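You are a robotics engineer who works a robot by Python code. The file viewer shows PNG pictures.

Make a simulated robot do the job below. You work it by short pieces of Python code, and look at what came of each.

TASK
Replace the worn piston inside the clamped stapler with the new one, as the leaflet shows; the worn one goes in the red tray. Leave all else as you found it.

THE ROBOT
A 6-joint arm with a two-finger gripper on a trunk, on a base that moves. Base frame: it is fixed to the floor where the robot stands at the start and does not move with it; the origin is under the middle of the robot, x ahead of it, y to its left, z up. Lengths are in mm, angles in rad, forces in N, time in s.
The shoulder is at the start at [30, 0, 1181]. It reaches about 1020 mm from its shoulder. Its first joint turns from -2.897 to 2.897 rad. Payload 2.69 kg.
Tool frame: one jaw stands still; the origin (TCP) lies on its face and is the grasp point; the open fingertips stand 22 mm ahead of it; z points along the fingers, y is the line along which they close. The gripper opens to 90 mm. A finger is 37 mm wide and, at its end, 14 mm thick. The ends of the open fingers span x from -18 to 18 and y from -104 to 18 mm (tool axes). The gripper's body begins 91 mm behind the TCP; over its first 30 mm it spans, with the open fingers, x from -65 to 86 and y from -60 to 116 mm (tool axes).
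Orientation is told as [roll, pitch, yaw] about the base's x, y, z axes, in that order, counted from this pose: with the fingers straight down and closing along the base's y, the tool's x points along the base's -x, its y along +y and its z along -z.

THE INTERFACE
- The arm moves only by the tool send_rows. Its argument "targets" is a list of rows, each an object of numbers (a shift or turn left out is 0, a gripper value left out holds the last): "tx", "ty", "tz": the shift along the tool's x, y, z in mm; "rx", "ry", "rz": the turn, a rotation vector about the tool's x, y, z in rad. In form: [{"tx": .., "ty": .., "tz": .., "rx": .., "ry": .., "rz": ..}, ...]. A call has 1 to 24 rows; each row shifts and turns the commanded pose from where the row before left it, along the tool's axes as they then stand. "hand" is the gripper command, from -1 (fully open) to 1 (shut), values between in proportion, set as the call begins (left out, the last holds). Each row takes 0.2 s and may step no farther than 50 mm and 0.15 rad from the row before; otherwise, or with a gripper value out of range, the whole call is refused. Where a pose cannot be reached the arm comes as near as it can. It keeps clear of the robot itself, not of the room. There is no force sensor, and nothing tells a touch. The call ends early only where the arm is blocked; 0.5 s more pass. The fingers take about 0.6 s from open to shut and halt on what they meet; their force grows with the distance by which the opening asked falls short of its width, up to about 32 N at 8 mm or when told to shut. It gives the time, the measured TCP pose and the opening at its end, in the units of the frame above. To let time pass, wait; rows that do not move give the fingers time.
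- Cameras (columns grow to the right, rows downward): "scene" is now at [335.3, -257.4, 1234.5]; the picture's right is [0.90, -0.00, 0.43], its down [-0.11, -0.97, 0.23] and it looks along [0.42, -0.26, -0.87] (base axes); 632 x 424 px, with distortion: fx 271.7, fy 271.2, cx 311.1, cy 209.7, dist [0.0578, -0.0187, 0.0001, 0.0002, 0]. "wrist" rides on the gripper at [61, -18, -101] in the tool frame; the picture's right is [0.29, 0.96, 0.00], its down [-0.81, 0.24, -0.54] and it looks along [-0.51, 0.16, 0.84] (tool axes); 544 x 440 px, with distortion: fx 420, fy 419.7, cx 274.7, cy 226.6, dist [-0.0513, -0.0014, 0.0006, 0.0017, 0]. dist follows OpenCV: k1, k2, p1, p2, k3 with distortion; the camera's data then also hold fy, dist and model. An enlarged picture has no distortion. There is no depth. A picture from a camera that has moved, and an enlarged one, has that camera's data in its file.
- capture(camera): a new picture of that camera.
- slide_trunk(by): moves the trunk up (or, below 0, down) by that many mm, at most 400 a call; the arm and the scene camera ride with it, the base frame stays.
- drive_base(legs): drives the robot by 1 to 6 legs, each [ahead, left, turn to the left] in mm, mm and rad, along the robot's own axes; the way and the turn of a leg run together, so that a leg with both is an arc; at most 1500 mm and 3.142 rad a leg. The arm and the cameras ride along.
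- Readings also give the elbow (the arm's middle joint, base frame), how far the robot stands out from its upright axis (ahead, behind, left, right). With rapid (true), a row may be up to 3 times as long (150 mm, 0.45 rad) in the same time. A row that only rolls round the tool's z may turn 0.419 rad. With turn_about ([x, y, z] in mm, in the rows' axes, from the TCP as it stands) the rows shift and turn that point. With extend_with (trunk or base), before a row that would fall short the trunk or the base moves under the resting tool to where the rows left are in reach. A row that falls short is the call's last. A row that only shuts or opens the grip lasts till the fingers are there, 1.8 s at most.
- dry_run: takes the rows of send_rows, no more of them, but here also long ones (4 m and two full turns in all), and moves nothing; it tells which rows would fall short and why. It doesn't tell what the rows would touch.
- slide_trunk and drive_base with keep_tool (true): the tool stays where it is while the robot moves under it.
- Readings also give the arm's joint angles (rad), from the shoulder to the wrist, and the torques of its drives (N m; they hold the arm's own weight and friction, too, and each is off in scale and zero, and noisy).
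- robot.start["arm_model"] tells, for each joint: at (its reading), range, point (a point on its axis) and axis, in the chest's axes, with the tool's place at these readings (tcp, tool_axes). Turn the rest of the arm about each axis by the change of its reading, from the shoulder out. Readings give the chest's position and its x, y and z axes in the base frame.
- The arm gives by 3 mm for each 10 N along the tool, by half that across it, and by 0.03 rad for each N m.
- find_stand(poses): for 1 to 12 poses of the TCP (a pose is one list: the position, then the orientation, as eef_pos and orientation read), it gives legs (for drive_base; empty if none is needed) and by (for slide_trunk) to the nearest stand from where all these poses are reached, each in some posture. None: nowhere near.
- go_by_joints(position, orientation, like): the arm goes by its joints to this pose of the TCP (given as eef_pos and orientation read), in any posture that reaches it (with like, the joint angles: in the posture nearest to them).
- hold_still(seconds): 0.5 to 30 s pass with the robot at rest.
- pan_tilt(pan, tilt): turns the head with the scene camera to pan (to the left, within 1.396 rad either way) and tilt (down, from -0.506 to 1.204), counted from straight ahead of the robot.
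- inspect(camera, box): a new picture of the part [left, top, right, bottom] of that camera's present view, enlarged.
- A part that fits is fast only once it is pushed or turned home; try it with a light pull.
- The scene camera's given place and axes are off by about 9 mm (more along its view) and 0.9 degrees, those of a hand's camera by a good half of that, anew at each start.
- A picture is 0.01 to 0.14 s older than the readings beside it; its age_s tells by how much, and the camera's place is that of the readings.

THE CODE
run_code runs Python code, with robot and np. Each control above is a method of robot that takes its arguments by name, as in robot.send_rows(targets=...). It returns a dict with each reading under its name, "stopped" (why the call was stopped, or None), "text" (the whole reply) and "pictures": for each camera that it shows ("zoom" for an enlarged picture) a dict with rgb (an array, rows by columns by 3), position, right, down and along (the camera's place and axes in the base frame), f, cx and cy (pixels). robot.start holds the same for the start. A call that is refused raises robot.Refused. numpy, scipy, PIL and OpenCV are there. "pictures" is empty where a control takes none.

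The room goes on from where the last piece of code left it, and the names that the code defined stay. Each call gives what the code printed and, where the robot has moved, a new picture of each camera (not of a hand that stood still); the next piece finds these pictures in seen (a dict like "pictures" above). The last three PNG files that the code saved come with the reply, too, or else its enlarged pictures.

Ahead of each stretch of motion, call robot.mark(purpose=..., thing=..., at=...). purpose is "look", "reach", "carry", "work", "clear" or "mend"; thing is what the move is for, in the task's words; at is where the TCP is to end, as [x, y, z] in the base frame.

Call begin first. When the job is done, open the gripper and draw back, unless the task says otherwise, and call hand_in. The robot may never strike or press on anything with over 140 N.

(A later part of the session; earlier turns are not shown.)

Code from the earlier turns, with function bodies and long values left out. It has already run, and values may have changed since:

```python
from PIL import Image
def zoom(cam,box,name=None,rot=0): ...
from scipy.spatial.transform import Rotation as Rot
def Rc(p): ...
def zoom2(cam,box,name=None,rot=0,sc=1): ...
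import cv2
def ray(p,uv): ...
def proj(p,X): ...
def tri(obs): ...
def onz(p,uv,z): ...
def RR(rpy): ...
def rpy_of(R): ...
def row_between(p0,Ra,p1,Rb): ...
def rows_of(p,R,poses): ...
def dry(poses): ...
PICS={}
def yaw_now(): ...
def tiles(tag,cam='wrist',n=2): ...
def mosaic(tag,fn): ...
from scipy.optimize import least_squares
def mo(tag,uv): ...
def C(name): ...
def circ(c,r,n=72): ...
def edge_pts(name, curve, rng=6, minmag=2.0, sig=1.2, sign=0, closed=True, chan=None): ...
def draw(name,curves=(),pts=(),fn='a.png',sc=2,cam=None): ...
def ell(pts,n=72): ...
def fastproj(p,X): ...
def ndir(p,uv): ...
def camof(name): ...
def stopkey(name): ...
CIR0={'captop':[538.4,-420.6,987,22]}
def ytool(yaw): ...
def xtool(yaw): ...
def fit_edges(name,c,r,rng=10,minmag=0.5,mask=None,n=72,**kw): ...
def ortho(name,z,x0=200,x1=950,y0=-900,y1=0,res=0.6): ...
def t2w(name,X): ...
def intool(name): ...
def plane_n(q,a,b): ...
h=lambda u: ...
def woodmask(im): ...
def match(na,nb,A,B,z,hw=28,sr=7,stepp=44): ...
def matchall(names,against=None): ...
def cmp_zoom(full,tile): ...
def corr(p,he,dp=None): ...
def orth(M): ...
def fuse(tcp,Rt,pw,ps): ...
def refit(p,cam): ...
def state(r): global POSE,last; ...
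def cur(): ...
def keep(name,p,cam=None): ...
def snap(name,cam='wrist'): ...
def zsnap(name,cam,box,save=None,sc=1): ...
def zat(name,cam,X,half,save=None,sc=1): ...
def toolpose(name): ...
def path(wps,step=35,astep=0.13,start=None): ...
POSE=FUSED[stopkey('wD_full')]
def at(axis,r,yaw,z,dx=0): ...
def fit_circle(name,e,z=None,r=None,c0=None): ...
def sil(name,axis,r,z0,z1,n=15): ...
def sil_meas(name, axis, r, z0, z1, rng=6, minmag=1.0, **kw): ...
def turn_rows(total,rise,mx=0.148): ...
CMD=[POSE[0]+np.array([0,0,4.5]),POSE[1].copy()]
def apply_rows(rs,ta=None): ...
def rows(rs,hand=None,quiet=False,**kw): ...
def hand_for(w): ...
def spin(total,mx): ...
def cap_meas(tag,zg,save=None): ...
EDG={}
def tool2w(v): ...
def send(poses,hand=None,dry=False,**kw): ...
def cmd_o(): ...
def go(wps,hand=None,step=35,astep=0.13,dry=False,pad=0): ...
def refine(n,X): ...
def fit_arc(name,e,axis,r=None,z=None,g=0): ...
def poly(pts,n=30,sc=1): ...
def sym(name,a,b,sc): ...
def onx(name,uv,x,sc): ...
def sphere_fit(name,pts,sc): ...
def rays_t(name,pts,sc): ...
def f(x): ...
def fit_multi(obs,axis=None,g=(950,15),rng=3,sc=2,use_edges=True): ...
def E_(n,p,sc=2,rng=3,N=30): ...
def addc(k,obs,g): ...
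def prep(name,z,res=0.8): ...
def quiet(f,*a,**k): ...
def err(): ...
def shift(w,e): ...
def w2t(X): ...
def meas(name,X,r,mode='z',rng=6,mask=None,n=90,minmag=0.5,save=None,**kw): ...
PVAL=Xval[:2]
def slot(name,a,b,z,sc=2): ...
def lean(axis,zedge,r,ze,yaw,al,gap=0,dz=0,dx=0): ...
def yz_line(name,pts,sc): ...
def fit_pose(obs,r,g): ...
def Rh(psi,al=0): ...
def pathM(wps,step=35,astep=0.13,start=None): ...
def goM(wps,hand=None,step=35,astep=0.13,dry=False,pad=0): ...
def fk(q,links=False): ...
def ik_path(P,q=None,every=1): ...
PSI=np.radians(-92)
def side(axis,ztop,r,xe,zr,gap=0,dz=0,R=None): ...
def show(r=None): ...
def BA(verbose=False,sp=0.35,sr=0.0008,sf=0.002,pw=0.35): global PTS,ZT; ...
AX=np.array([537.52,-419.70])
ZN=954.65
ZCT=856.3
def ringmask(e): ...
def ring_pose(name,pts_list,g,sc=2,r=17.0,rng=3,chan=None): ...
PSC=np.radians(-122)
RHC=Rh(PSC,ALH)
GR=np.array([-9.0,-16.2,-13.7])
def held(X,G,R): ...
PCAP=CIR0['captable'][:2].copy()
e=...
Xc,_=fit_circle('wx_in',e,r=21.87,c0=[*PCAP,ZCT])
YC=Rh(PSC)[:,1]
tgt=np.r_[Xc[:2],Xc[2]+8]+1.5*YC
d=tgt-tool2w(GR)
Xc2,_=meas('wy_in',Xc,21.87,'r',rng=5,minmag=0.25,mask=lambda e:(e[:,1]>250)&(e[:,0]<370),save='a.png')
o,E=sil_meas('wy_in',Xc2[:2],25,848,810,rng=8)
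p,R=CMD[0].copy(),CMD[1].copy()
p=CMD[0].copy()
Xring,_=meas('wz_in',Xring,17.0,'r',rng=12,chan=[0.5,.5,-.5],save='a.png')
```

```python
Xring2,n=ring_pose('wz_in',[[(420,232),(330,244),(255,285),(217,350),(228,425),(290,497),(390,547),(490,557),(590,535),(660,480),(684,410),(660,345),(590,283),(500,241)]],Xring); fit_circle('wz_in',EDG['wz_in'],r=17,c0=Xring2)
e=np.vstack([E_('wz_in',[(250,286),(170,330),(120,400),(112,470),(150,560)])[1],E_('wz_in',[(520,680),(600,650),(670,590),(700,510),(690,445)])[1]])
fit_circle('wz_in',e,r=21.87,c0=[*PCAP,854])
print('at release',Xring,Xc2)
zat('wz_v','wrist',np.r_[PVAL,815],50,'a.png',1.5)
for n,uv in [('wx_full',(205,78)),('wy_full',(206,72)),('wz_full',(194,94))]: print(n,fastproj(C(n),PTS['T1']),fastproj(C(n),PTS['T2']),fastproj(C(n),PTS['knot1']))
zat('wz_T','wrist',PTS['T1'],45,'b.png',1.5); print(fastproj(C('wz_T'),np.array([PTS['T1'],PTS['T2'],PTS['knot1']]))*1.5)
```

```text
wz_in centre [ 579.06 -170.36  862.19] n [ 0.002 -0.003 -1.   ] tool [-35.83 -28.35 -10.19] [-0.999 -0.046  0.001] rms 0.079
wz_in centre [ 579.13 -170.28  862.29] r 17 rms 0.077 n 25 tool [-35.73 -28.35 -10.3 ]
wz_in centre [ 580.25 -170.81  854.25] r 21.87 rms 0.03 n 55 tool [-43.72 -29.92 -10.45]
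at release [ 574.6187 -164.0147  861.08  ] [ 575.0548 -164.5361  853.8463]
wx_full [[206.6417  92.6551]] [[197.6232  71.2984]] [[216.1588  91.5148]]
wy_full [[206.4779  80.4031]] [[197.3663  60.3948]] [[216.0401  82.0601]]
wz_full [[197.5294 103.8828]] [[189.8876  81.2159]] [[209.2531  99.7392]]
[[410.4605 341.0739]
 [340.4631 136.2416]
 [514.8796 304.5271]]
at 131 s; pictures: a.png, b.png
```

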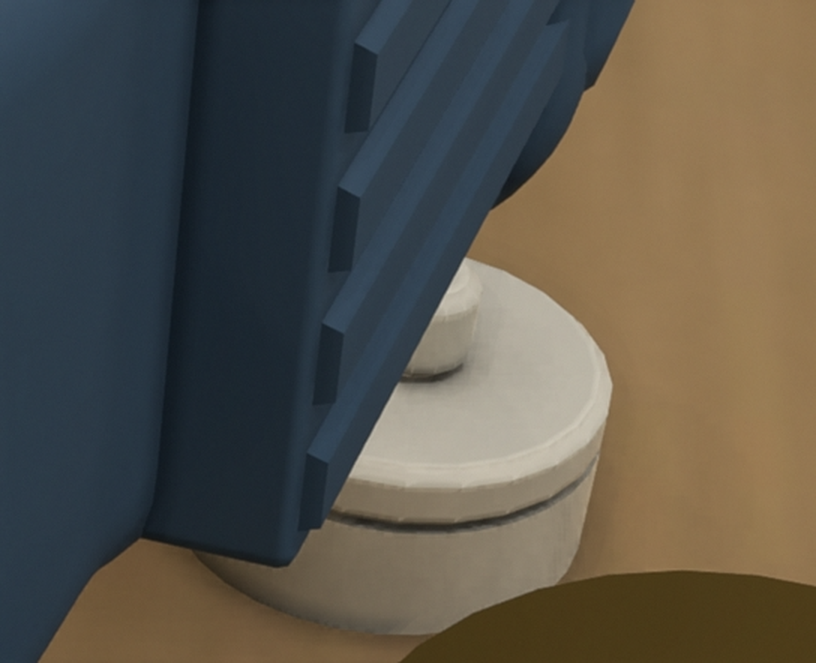

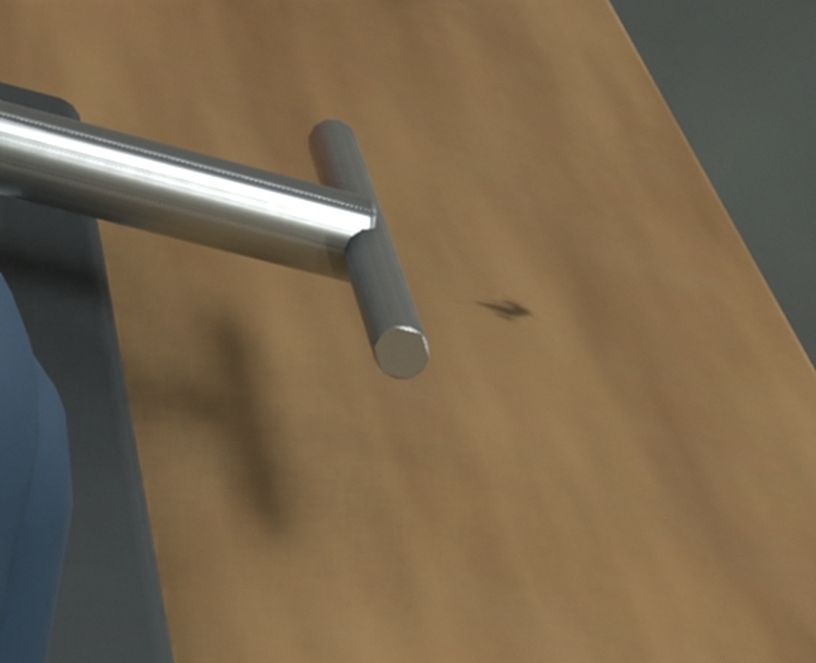

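```python
RINGX=Xring2.copy(); PCAP=np.array([579.7,-170.7])
RH0=Rh(PSI,0); ZST=971.0
def stem(xtop,gap,dz=0,R=RH0,zr=-6): return held(np.r_[AX,ZST+dz],[xtop,-6-gap,zr],R)
robot.mark(purpose='reach',thing='worn piston',at=stem(-3.3,0)[0].round(1).tolist())
W=[held(np.r_[PCAP+[-8,-15],950],GR,RHC),held(np.r_[AX+[12,70],1005],GR,Rh(np.radians(-100),0.01)),stem(-3.3,4,28),stem(-3.3,3.5,10)+(10,)]
r=goM(W,step=42,hand=hand_for(26))
snap('wa2_full'); snap('sa2_full','scene'); zat('wa2_in','wrist',np.r_[AX,960],110)
Xs,_=meas('wa2_in',np.r_[AX,ZN],20.5,'r',rng=6,mask=lambda e:(e[:,1]>200)|(e[:,0]<200),save='a.png'); print(w2t(Xs+[0,0,16.35]))
```

```text
t 134.0 pos [ 525.93 -426.82  984.67] z [-0.0363 -0.9993  0.002 ] y [-0.9993  0.0363  0.0002] w 26.5 stopped None
  q [0.358, 1.101, 0.0, 1.723, -1.878, 1.475, -0.3] tau [-0.14, -28.61, 0.46, -5.96, -0.46, 1.62, -0.13]
  actual-cmd [-1.88 -1.46  0.37] [-0.002   0.0003 -0.0014]
wa2_in centre [ 538.02 -419.65  955.15] r 20.5 rms 0.158 n 71 tool [-29.5  -11.82  -7.67]
[-13.15 -11.82  -7.63]
at 134 s; pictures: scene, wrist, a.png
```

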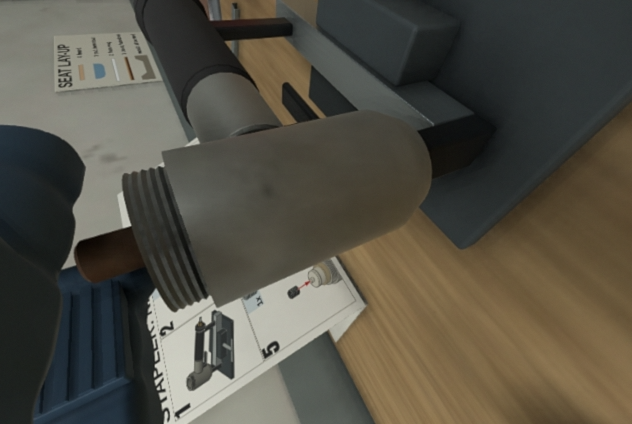

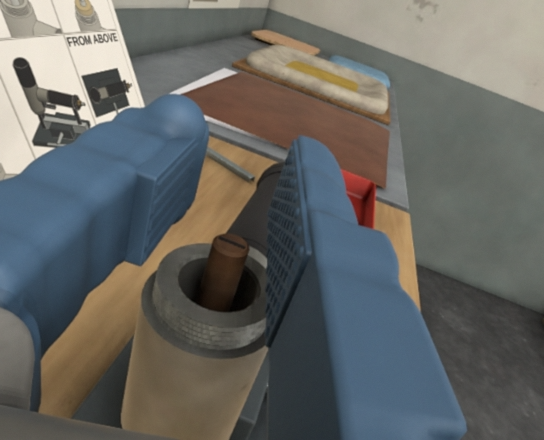

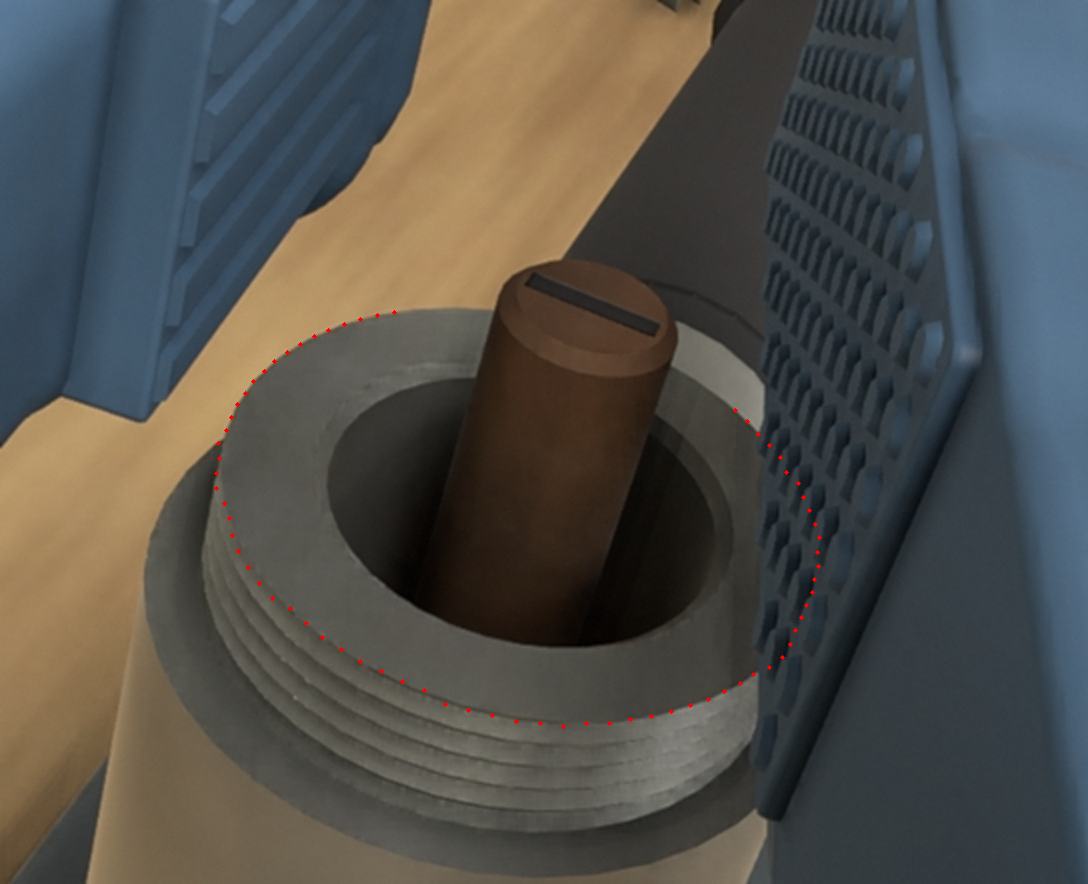

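```python
r=rows([dict(tx=-5,ty=-2.5),dict(tx=-4.2,ty=-2.6)])
snap('wb2_full'); zat('wb2_in','wrist',np.r_[AX,962],110)
Xs,_=meas('wb2_in',np.r_[AX,ZN]+[0.4,0,0.3],20.5,'r',rng=6,mask=lambda e:(e[:,0]<350)&((e[:,1]>260)|(e[:,0]<200)),save='a.png'); T=w2t(Xs+[0,0,16.35]); print(T)
```

```text
t 134.8 pos [ 532.51 -425.36  974.74] z [-0.0373 -0.9993  0.0016] y [-0.9993  0.0373  0.0006] w 26.5 stopped None
  q [0.353, 1.129, 0.0, 1.686, -1.871, 1.475, -0.307] tau [-0.52, -28.7, 0.75, -5.57, -0.65, 1.54, -0.11]
  actual-cmd [-0.41  0.18 -0.36] [-0.0016  0.0007 -0.0024]
wb2_in centre [ 537.6  -419.67  954.3 ] r 20.5 rms 0.102 n 45 tool [-20.43  -4.89  -5.91]
[-4.08 -4.88 -5.89]
at 135 s; pictures: scene, wrist, a.png
```

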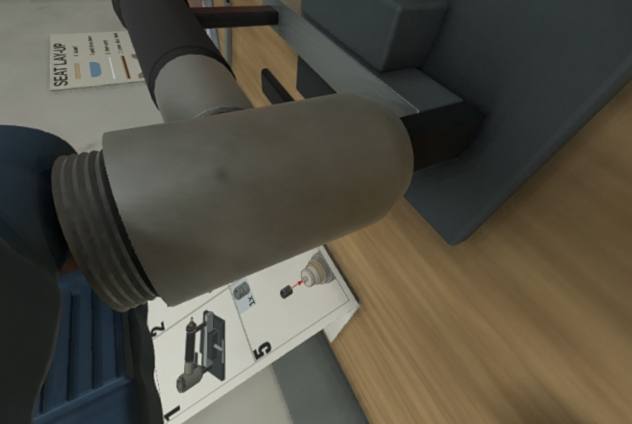

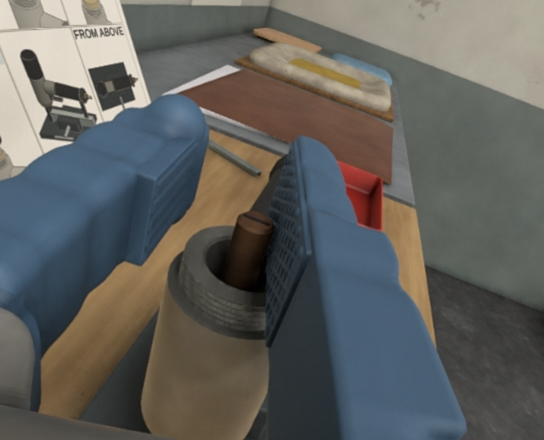

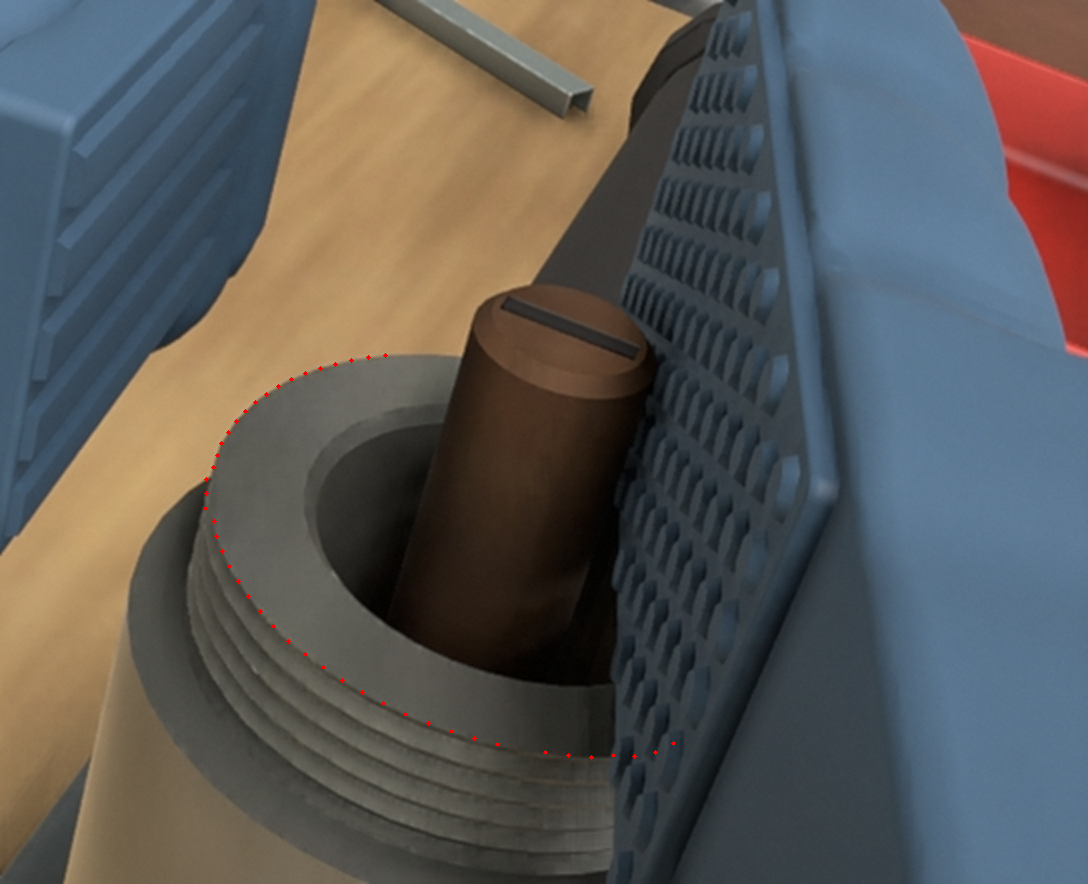

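```python
r=rows([dict(ty=1.0),{},{},{}],hand=1)
snap('wc2_full'); zat('wc2_in','wrist',np.r_[AX,962],110,'a.png',1.5)
robot.mark(purpose='work',thing='worn piston',at=(POSE[0]+[0,0,110]).round(1).tolist())
p,R=CMD[0].copy(),CMD[1].copy()
r=goM([(p+[0,0,6],R,2),(p+[0,0,18],R,4)])
snap('wd2_full'); snap('sd2_full','scene'); zat('wd2_in','wrist',np.r_[AX,972],110,'b.png',1.5)
```

```text
t 135.7 pos [ 531.23 -425.49  975.81] z [-0.0369 -0.9993  0.001 ] y [-0.9993  0.0369  0.    ] w 5.2 stopped None
  q [0.353, 1.126, 0.0, 1.691, -1.871, 1.475, -0.305] tau [0.02, -27.95, 0.65, -5.57, -0.35, 1.81, -0.12]
  actual-cmd [-0.68  0.02  0.71] [-0.001   0.0001 -0.002 ]
t 137.4 pos [ 531.43 -426.13  993.08] z [-0.0374 -0.9993  0.0024] y [-0.9993  0.0374  0.0011] w 4.9 stopped None
  q [0.353, 1.087, 0.0, 1.712, -1.869, 1.47, -0.325] tau [-1.52, -29.17, 0.57, -5.51, -0.68, 1.89, -0.15]
  actual-cmd [-0.48 -0.62 -0.02] [-0.0024  0.0012 -0.0025]
at 137 s; pictures: scene, wrist, a.png, b.png
```

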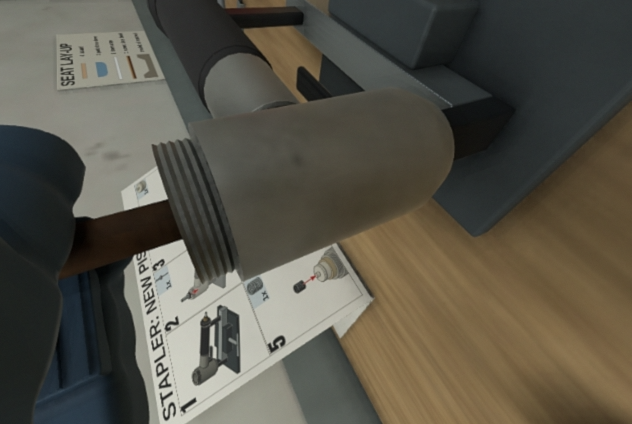

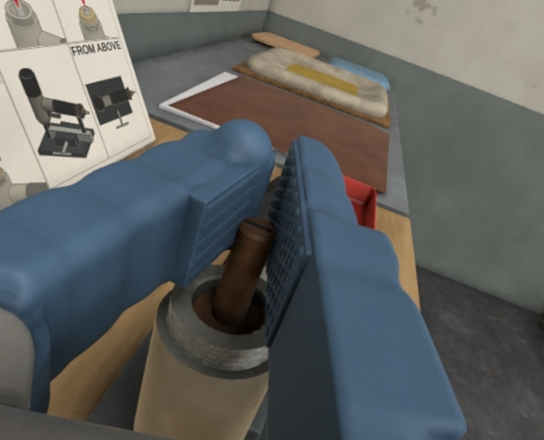

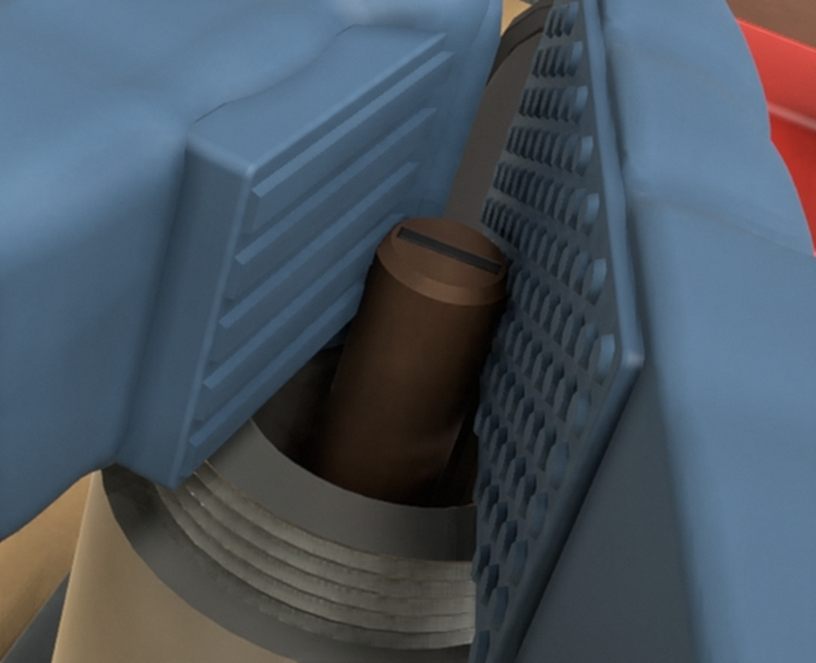

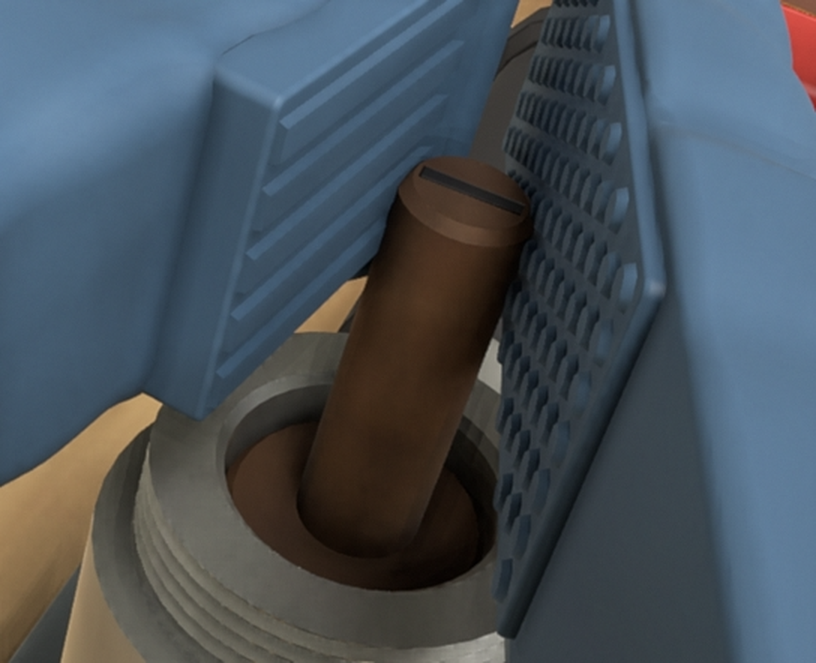

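```python
p,R=CMD[0].copy(),CMD[1].copy()
r=goM([(p+[0,0,50],R,9),(p+[0,0,92],R,14)])
snap('we2_full'); snap('se2_full','scene'); tiles('se2','scene'); mosaic('se2','a.png'); zsnap('we2_in','wrist',[120,190,340,440],'b.png',2)
```

```text
t 139.7 pos [ 531.33 -425.38 1085.88] z [-0.0364 -0.9993 -0.0005] y [-0.9993  0.0364  0.001 ] w 0.0 stopped None
  q [0.353, 0.888, 0.0, 1.798, -1.857, 1.435, -0.435] tau [0.06, -26.4, 0.6, -7.29, -0.67, 1.65, -0.14]
  actual-cmd [-0.59  0.13  0.78] [ 0.0005  0.001  -0.0015]
at 140 s; pictures: scene, wrist, a.png, b.png
```

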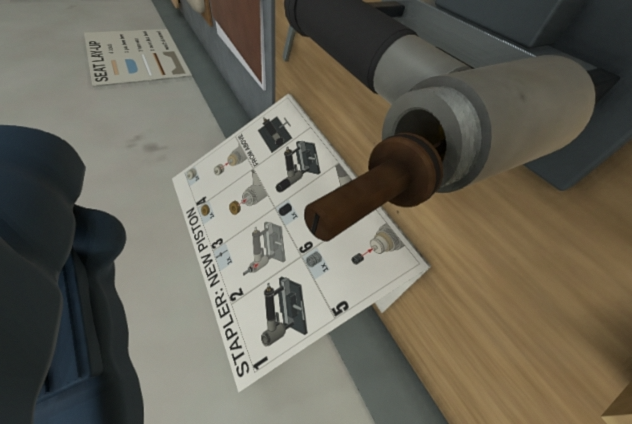

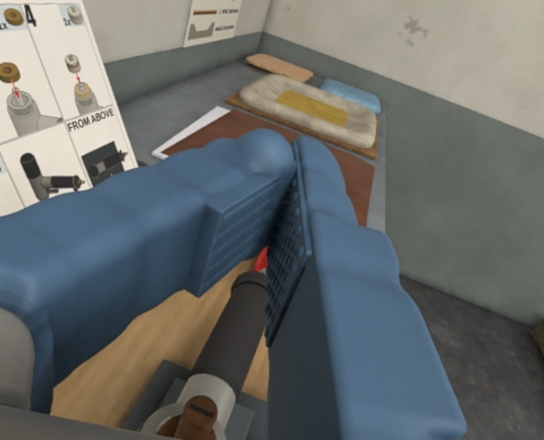

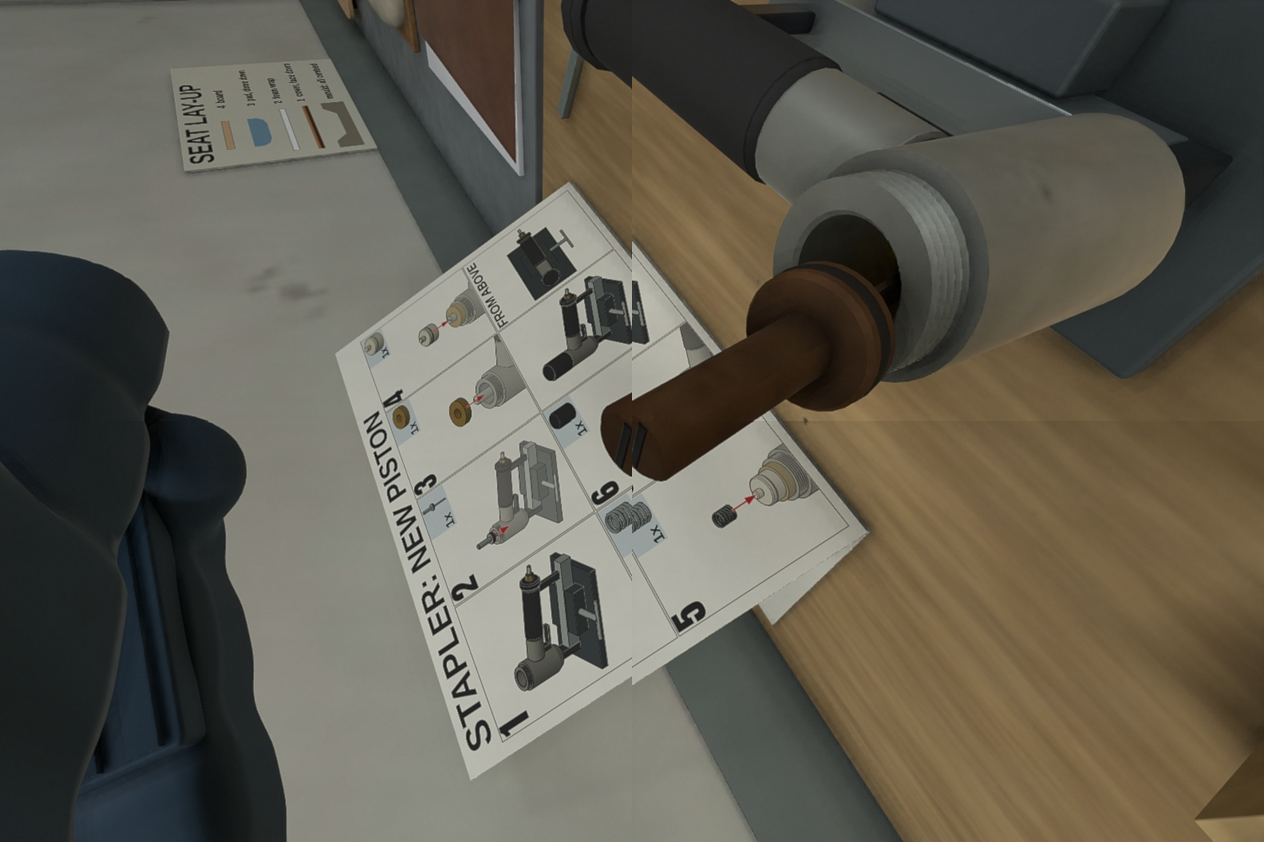

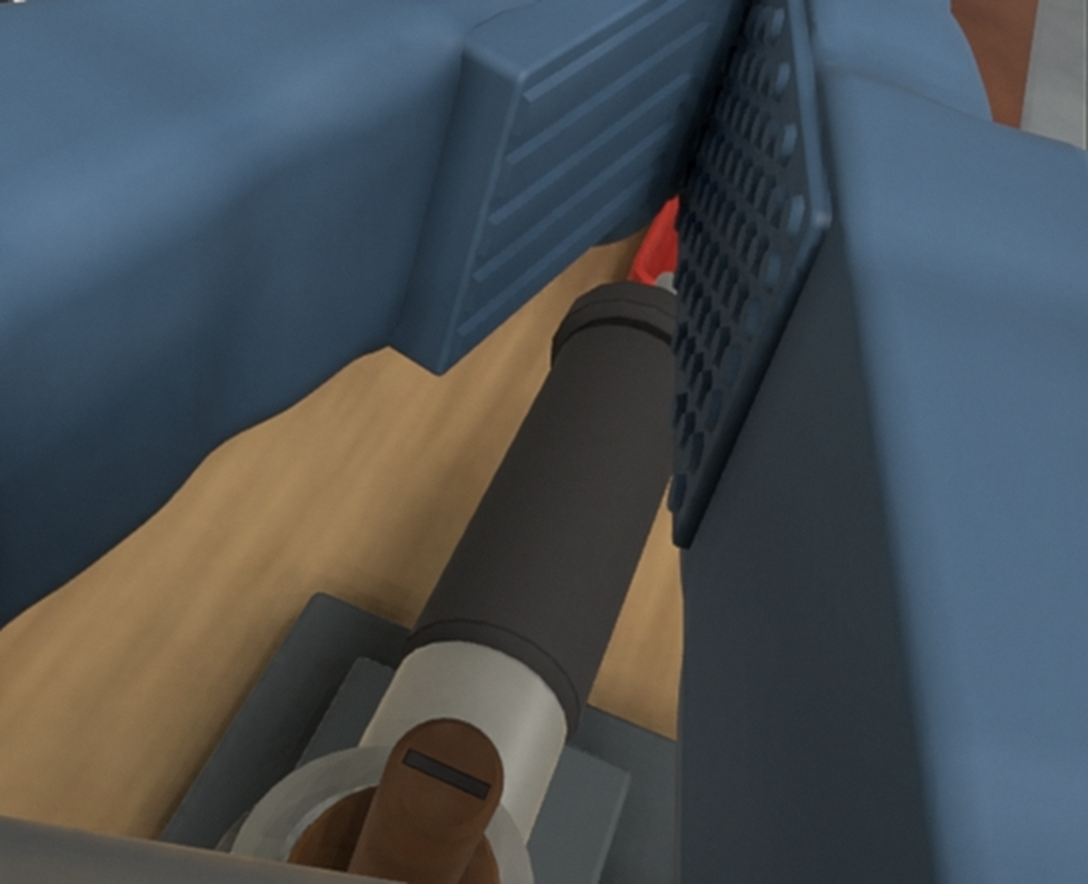

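```python
zsnap('se2_p','scene',[290,80,480,250],'a.png',2); zsnap('we2_p','wrist',[140,360,260,440],'b.png',2)
draw('se2_p',[fastproj(C('se2_p'),circ(CIR0[k][:3],CIR0[k][3],100)) for k in['necktop','shoulder']],fn='c.png')
```

```text
at 140 s; pictures: a.png, b.png, c.png
```

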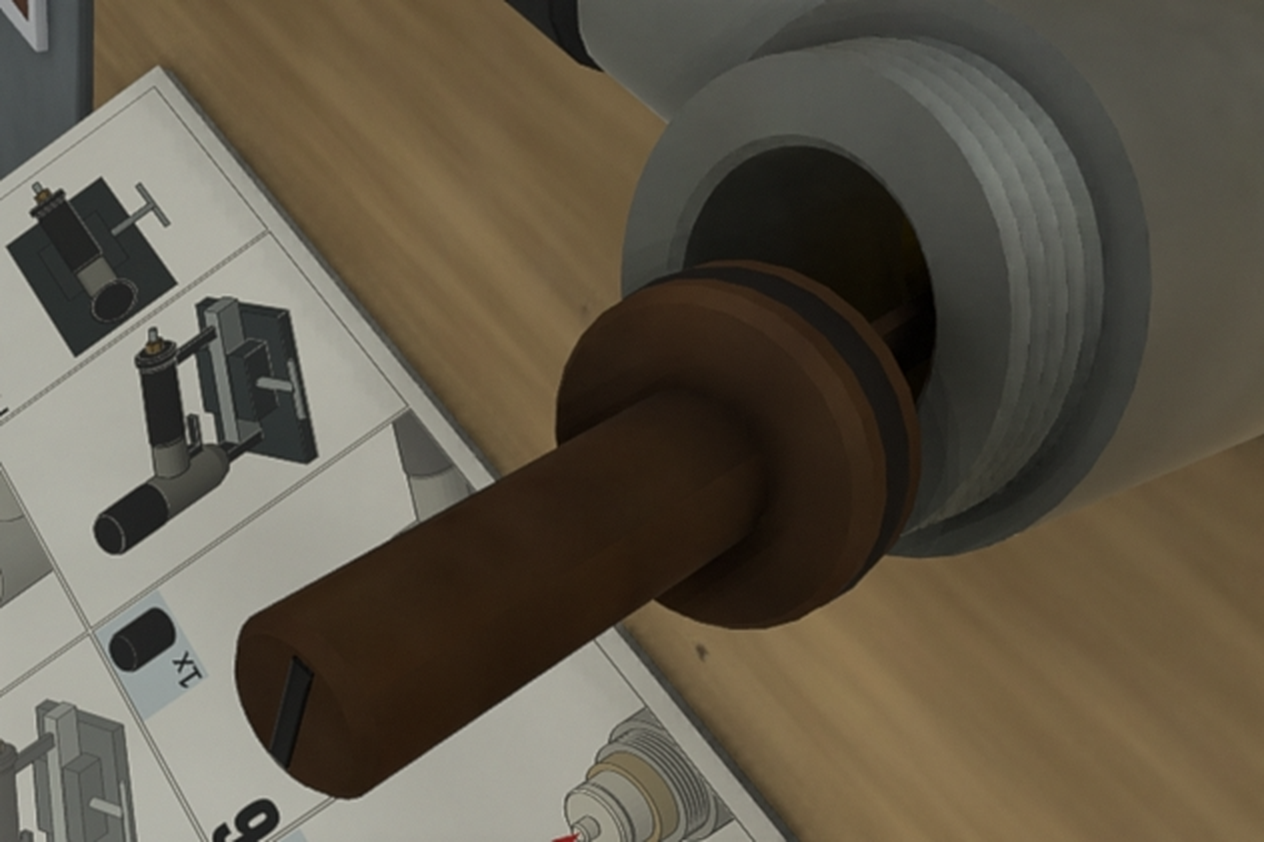

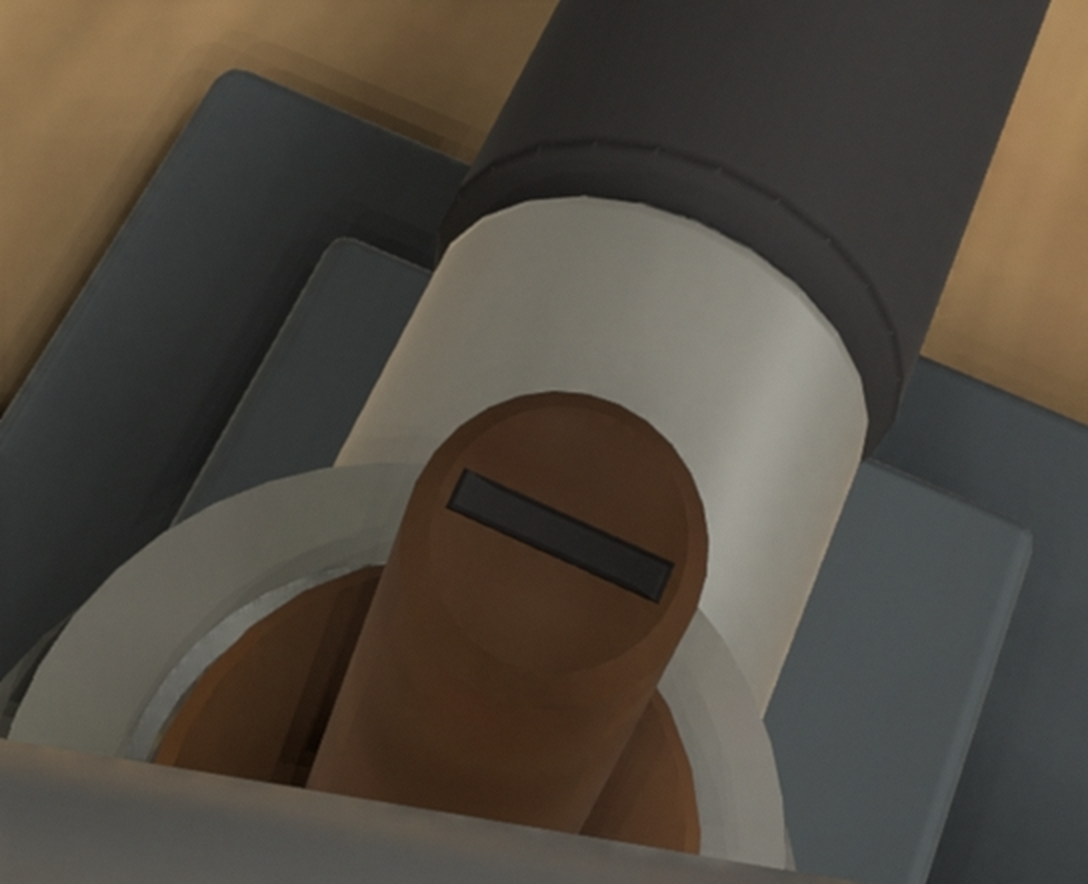

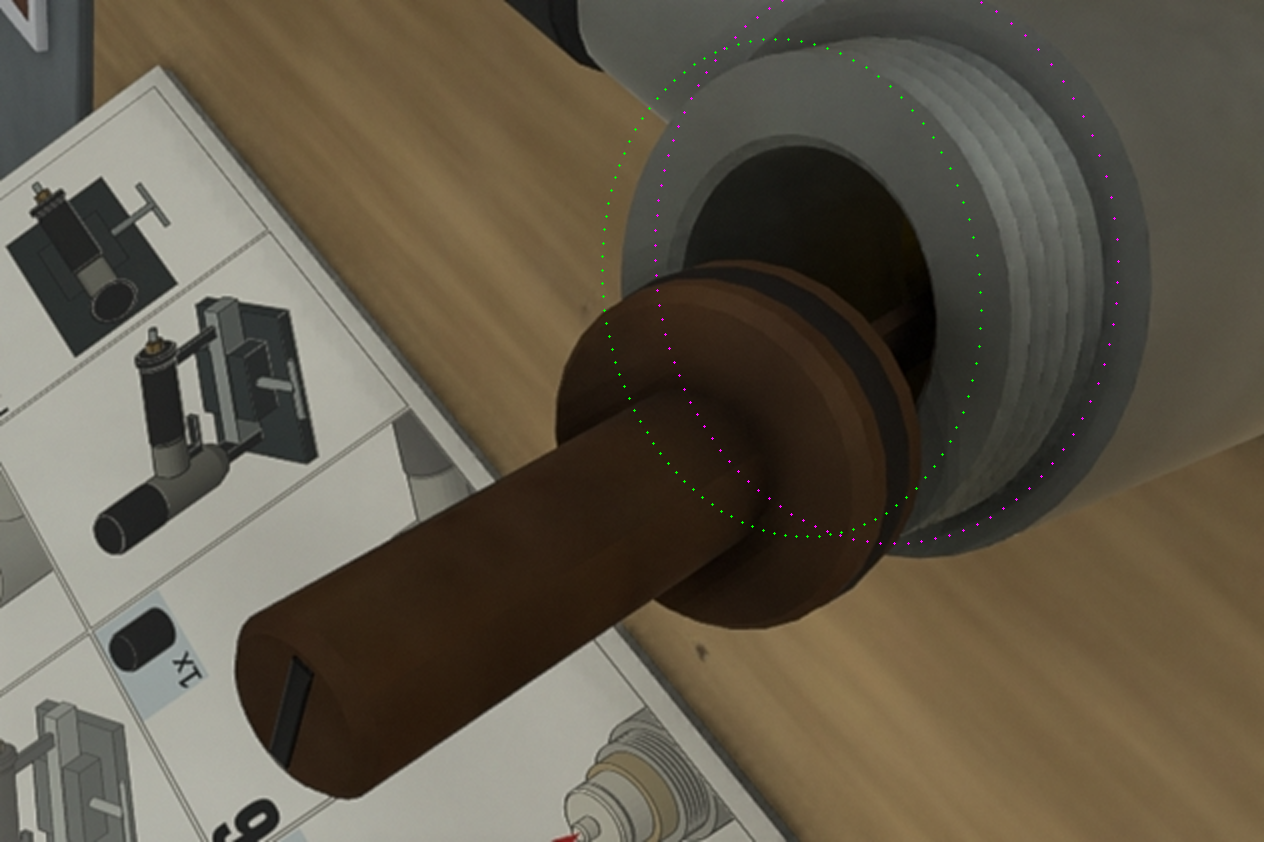

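```python
snap('wf0','wrist'); snap('sf0','scene')
Image.fromarray(cv2.resize(PICS['wf0']['rgb'],None,fx=2,fy=2,interpolation=cv2.INTER_CUBIC)).save('a.png')
draw('we2_p',fn='b.png'); draw('se2_p',fn='c.png')
for n in ['we2_p','se2_p']:
    c=C(n); print(n,c['position'],c['along'],c['f'],PICS[n]['rgb'].shape)
```

```text
we2_p [ 556.345  -310.1116 1147.2447] [-0.1905 -0.8404 -0.5074] 1856.0418358454733 (442, 544, 3)
se2_p [ 490.5478 -343.5474 1041.9846] [ 0.5996 -0.7106 -0.3682] 678.4054704059545 (421, 632, 3)
at 140 s; pictures: a.png, b.png, c.png
```

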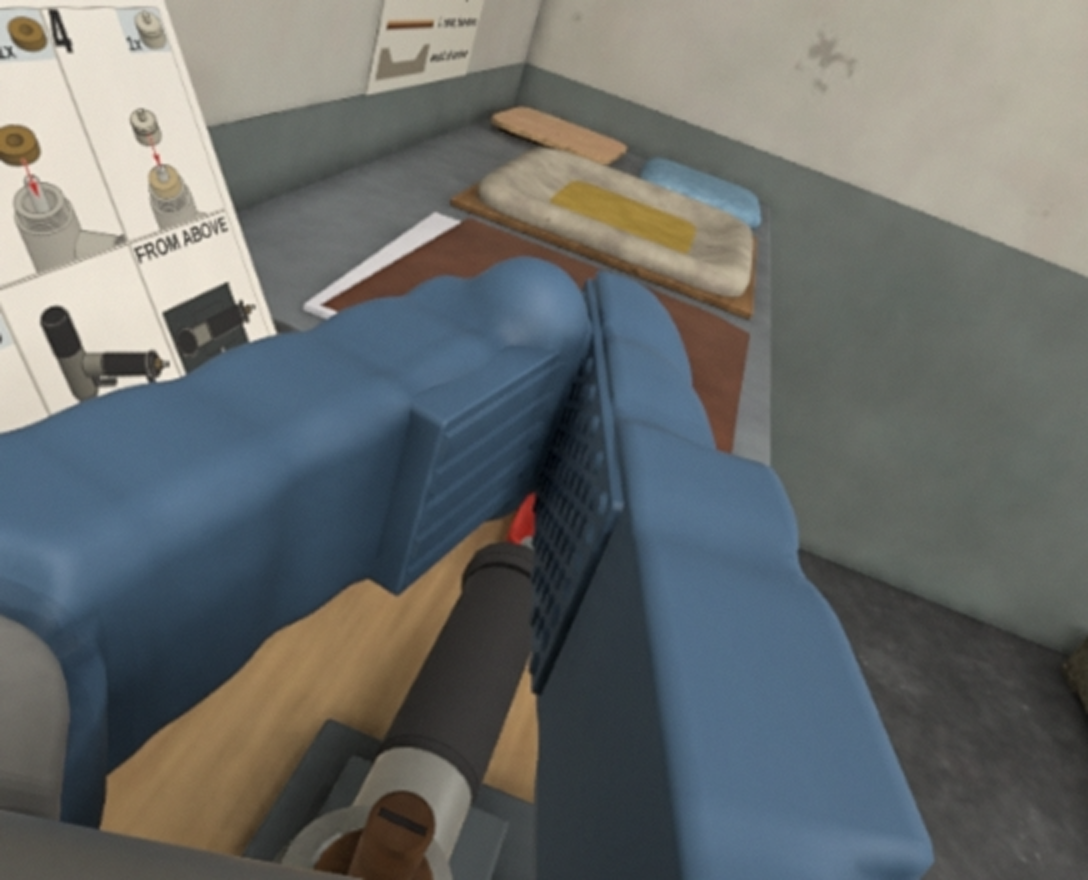

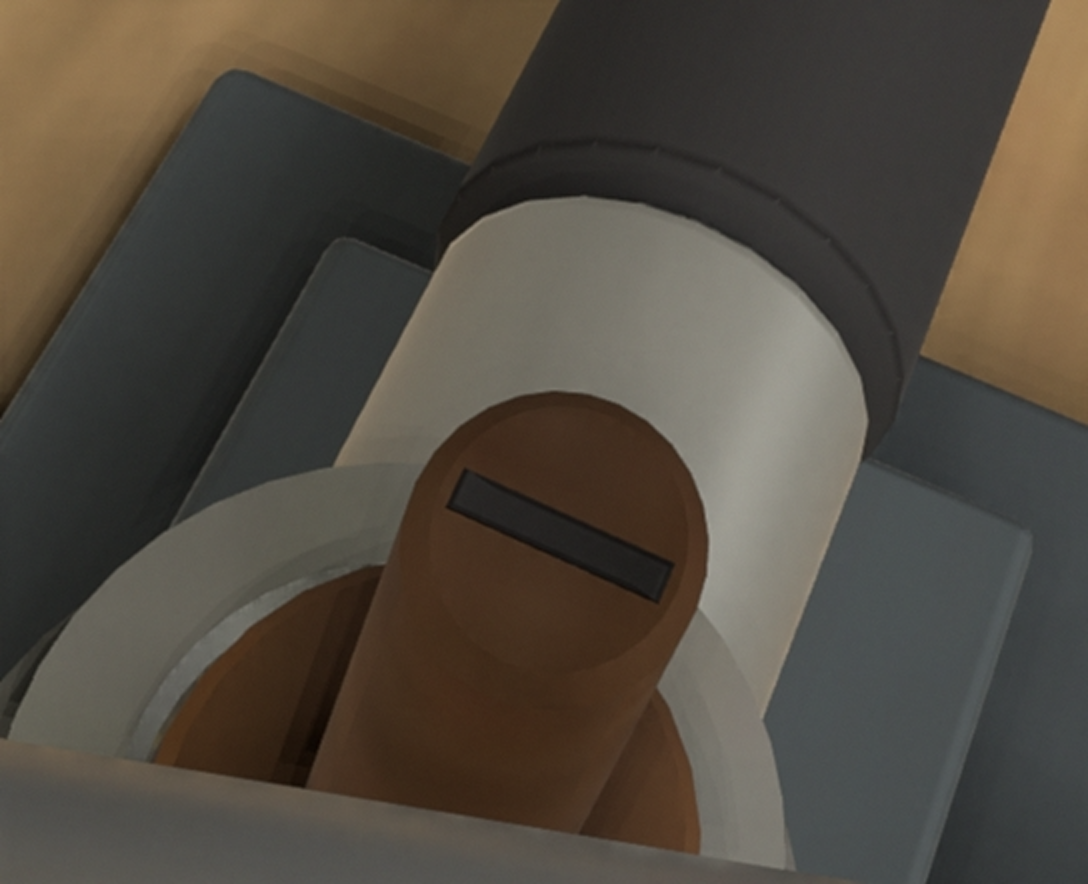

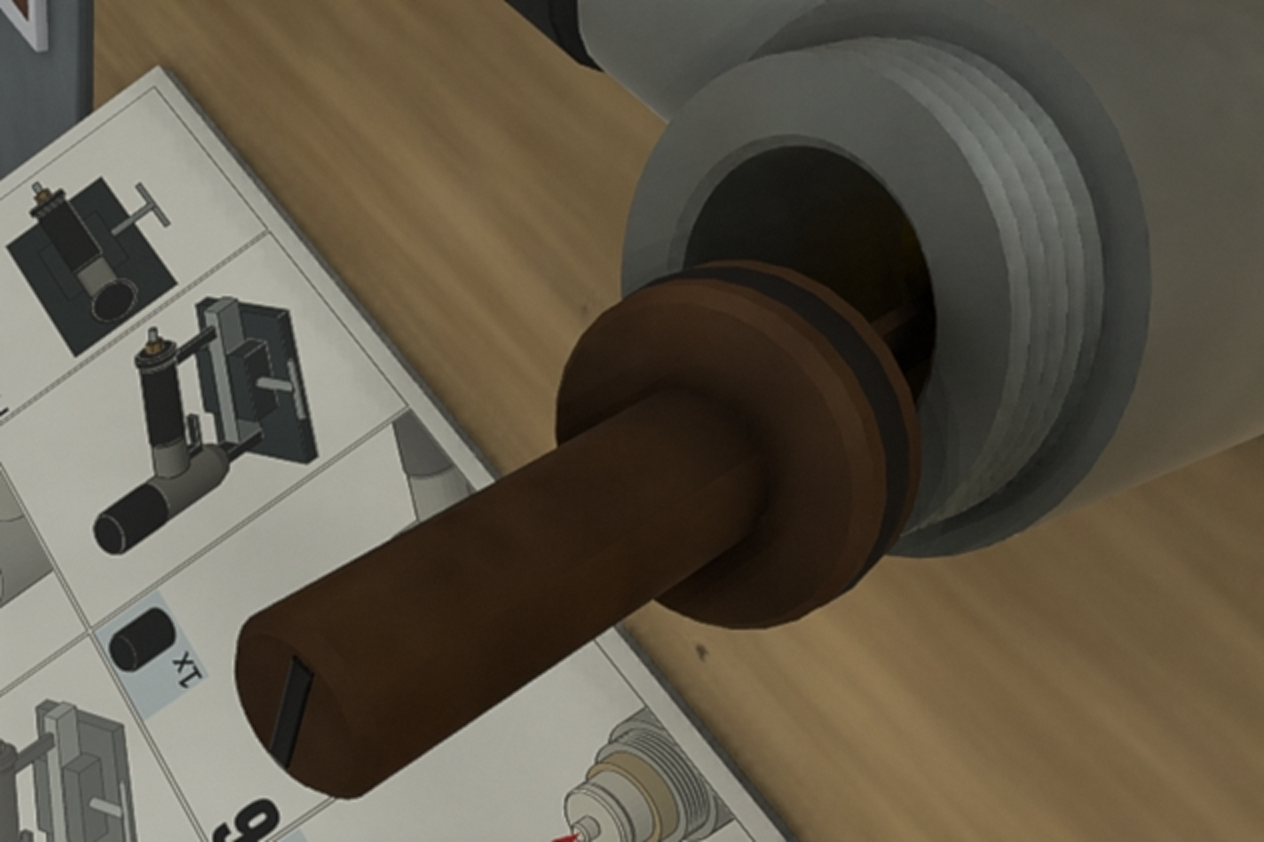

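```python
cs=C('se2_p'); cw=C('we2_p')
def ep(n,p,rng=3): return edge_pts(n,poly(p,25,2),rng=rng,closed=False,minmag=.4)
e_bore=ep('se2_p',[(686,255),(695,215),(720,178),(755,154),(795,146),(835,153),(870,175),(900,208),(922,250),(935,300),(933,350),(924,390)])
e_sh=ep('se2_p',[(1000,22),(1050,58),(1100,116),(1132,185),(1150,270),(1146,350),(1120,430),(1080,490),(1020,535),(945,556)])
e_nk=ep('se2_p',[(623,290),(630,225),(655,160),(700,98),(740,66)])
def dirs(c,e,dr=np.zeros(3)): 
    d=ndir(c,e)@Rc(c).T; d=Rot.from_rotvec(dr).apply(d); return d/np.linalg.norm(d,axis=1)[:,None]
def rcirc(o,d,cen,n,r):
    h=o+d*(((cen-o)@n)/(d@n))[:,None]; return np.linalg.norm(h-cen,axis=1)-r
def rcyl(o,d,p,n,r):
    m=np.cross(d,n); m/=np.linalg.norm(m,axis=1)[:,None]; return np.abs(m@(p-o))-r
up=np.array([0,0,1.])
def fs(x):
    o=cs['position']+x[3:6]
    return np.r_[rcirc(o,dirs(cs,e_bore,x[:3]),np.r_[AX,953.6],up,13.3),rcirc(o,dirs(cs,e_sh,x[:3]),np.r_[AX,944.8],up,24),rcirc(o,dirs(cs,e_nk,x[:3]),np.r_[AX,954.65],up,20.5),x[3:6]*0.3,x[:3]*30]
s=least_squares(fs,np.zeros(6),loss='soft_l1',f_scale=.15); print(s.x.round(4),np.sqrt(np.mean(s.fun**2))); DS=s.x
os_=cs['position']+DS[3:]
s1=ep('se2_p',[(262,611),(400,534),(540,456),(630,408)]); s2=ep('se2_p',[(375,788),(500,703),(640,608)])
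w1=ep('we2_p',[(405,520),(360,645),(312,778)]); w2=ep('we2_p',[(690,622),(640,718),(585,825)])
hd=ep('se2_p',[(580,345),(562,385),(557,420)])
def fp(x):
    top=x[:3]; n=np.array([x[3],x[4],1]); n/=np.linalg.norm(n)
    a=np.array([np.cos(x[5]),np.sin(x[5]),0]); a-=n*(a@n); a/=np.linalg.norm(a)
    r=[rcyl(os_,dirs(cs,np.vstack([s1,s2]),DS[:3]),top,n,6)*.3,rcyl(cw['position'],dirs(cw,np.vstack([w1,w2])),top,n,6)*.3]
    for c,o,dr,pts in [(cw,cw['position'],np.zeros(3),[(456,490),(665,582)]),(cs,os_,DS[:3],[(303,665),(280,762)])]:
        d=dirs(c,(np.array(pts)+.5)/2-.5,dr)
        for k,sg in enumerate((1,-1)):
            X=top+sg*4.5*a+n*0.2; v=X-o; r.append(v-d[k]*(v@d[k]))
    return np.concatenate(r)
s=least_squares(fp,[540,-405,1010,0,.2,-.28],loss='soft_l1',f_scale=.2); print(s.x.round(3),np.sqrt(np.mean(s.fun**2)),s.fun[-12:].round(2))
TOPW=s.x[:3]; NW=np.array([s.x[3],s.x[4],1]); NW/=np.linalg.norm(NW); print(TOPW,NW,np.degrees(np.arccos(NW[2])))
for L in (38,46,60,80,90,100,105,110): X=TOPW-L*NW; print(L,(X-np.r_[AX,0]).round(1))
```

```text
[ 0.004   0.0057 -0.0025  0.0071 -2.3449  1.4007] 0.2418569399541734
[ 538.895 -396.893 1015.601    0.016    0.228   -0.358] 0.731126587921359 [ 0.04 -0.38  0.25  0.02  0.21 -0.14  4.4   1.95  3.44 -3.57 -2.2  -2.64]
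[ 538.8949 -396.8935 1015.6011] [0.0153 0.2219 0.975 ] 12.851082083273264
38 [  0.8  14.4 978.6]
46 [  0.7  12.6 970.8]
60 [  0.5   9.5 957.1]
80 [  0.1   5.1 937.6]
90 [ -0.    2.8 927.9]
100 [ -0.2   0.6 918.1]
105 [ -0.2  -0.5 913.2]
110 [ -0.3  -1.6 908.4]
at 140 s; pictures: none, as the robot has not moved
```

```python
def fp(x):
    top=x[:3]; n=np.array([x[3],x[4],1]); n/=np.linalg.norm(n)
    a=np.array([np.cos(x[5]),np.sin(x[5]),0]); a-=n*(a@n); a/=np.linalg.norm(a)
    r=[rcyl(os_,dirs(cs,np.vstack([s1,s2]),DS[:3]),top,n,6)*.3,rcyl(cw['position'],dirs(cw,np.vstack([w1,w2])),top,n,6)*.3]
    for c,o,dr,pts in [(cw,cw['position'],np.zeros(3),[(456,490),(665,582)]),(cs,os_,DS[:3],[(280,762),(303,665)])]:
        d=dirs(c,(np.array(pts)+.5)/2-.5,dr)
        for k,sg in enumerate((1,-1)):
            X=top+sg*4.5*a+n*0.2; v=X-o; r.append(v-d[k]*(v@d[k]))
    return np.concatenate(r)
s=least_squares(fp,[540,-405,1010,0,.2,-.28],loss='soft_l1',f_scale=.2); print(s.x.round(3),np.sqrt(np.mean(s.fun**2)),s.fun[-12:].round(2))
TOPW=s.x[:3].copy(); NW=np.array([s.x[3],s.x[4],1]); NW/=np.linalg.norm(NW); print(TOPW,NW,np.degrees(np.arccos(NW[2])))
for L in (38,46,60,80,90,100,105,110): X=TOPW-L*NW; print(L,(X-np.r_[AX,0]).round(1))
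def circn(c,n,r,N=60):
    a=np.cross(n,[1,0,0.]); a/=np.linalg.norm(a); b=np.cross(n,a); t=np.linspace(0,2*np.pi,N,endpoint=False)
    return np.array(c)+r*(np.outer(np.cos(t),a)+np.outer(np.sin(t),b))
cs2=dict(cs); Q=Rot.from_rotvec(DS[:3]).as_matrix()
for k in ('right','down','along'): cs2[k]=Q@np.array(cs[k])
cs2['position']=os_
cur=[circn(TOPW,NW,5),circn(TOPW-NW*38,NW,6),circn(TOPW-NW*39,NW,12.5),circn(TOPW-NW*45,NW,12.5),circn(np.r_[AX,ZN],up,20.5)]
draw('se2_p',[fastproj(cs2,c) for c in cur],fn='a.png'); draw('we2_p',[fastproj(cw,c) for c in cur],fn='b.png')
```

```text
[ 538.877 -396.97  1015.224    0.014    0.229   -0.275] 0.029381249040723277 [ 0.15  0.01 -0.02 -0.04  0.06 -0.03  0.01 -0.04  0.1  -0.09 -0.06 -0.04]
[ 538.8766 -396.9697 1015.2236] [0.0136 0.2237 0.9746] 12.947953483783907
38 [  0.8  14.2 978.2]
46 [  0.7  12.4 970.4]
60 [  0.5   9.3 956.7]
80 [  0.3   4.8 937.3]
90 [  0.1   2.6 927.5]
100 [ -0.    0.4 917.8]
105 [ -0.1  -0.8 912.9]
110 [ -0.1  -1.9 908. ]
at 140 s; pictures: a.png, b.png
```

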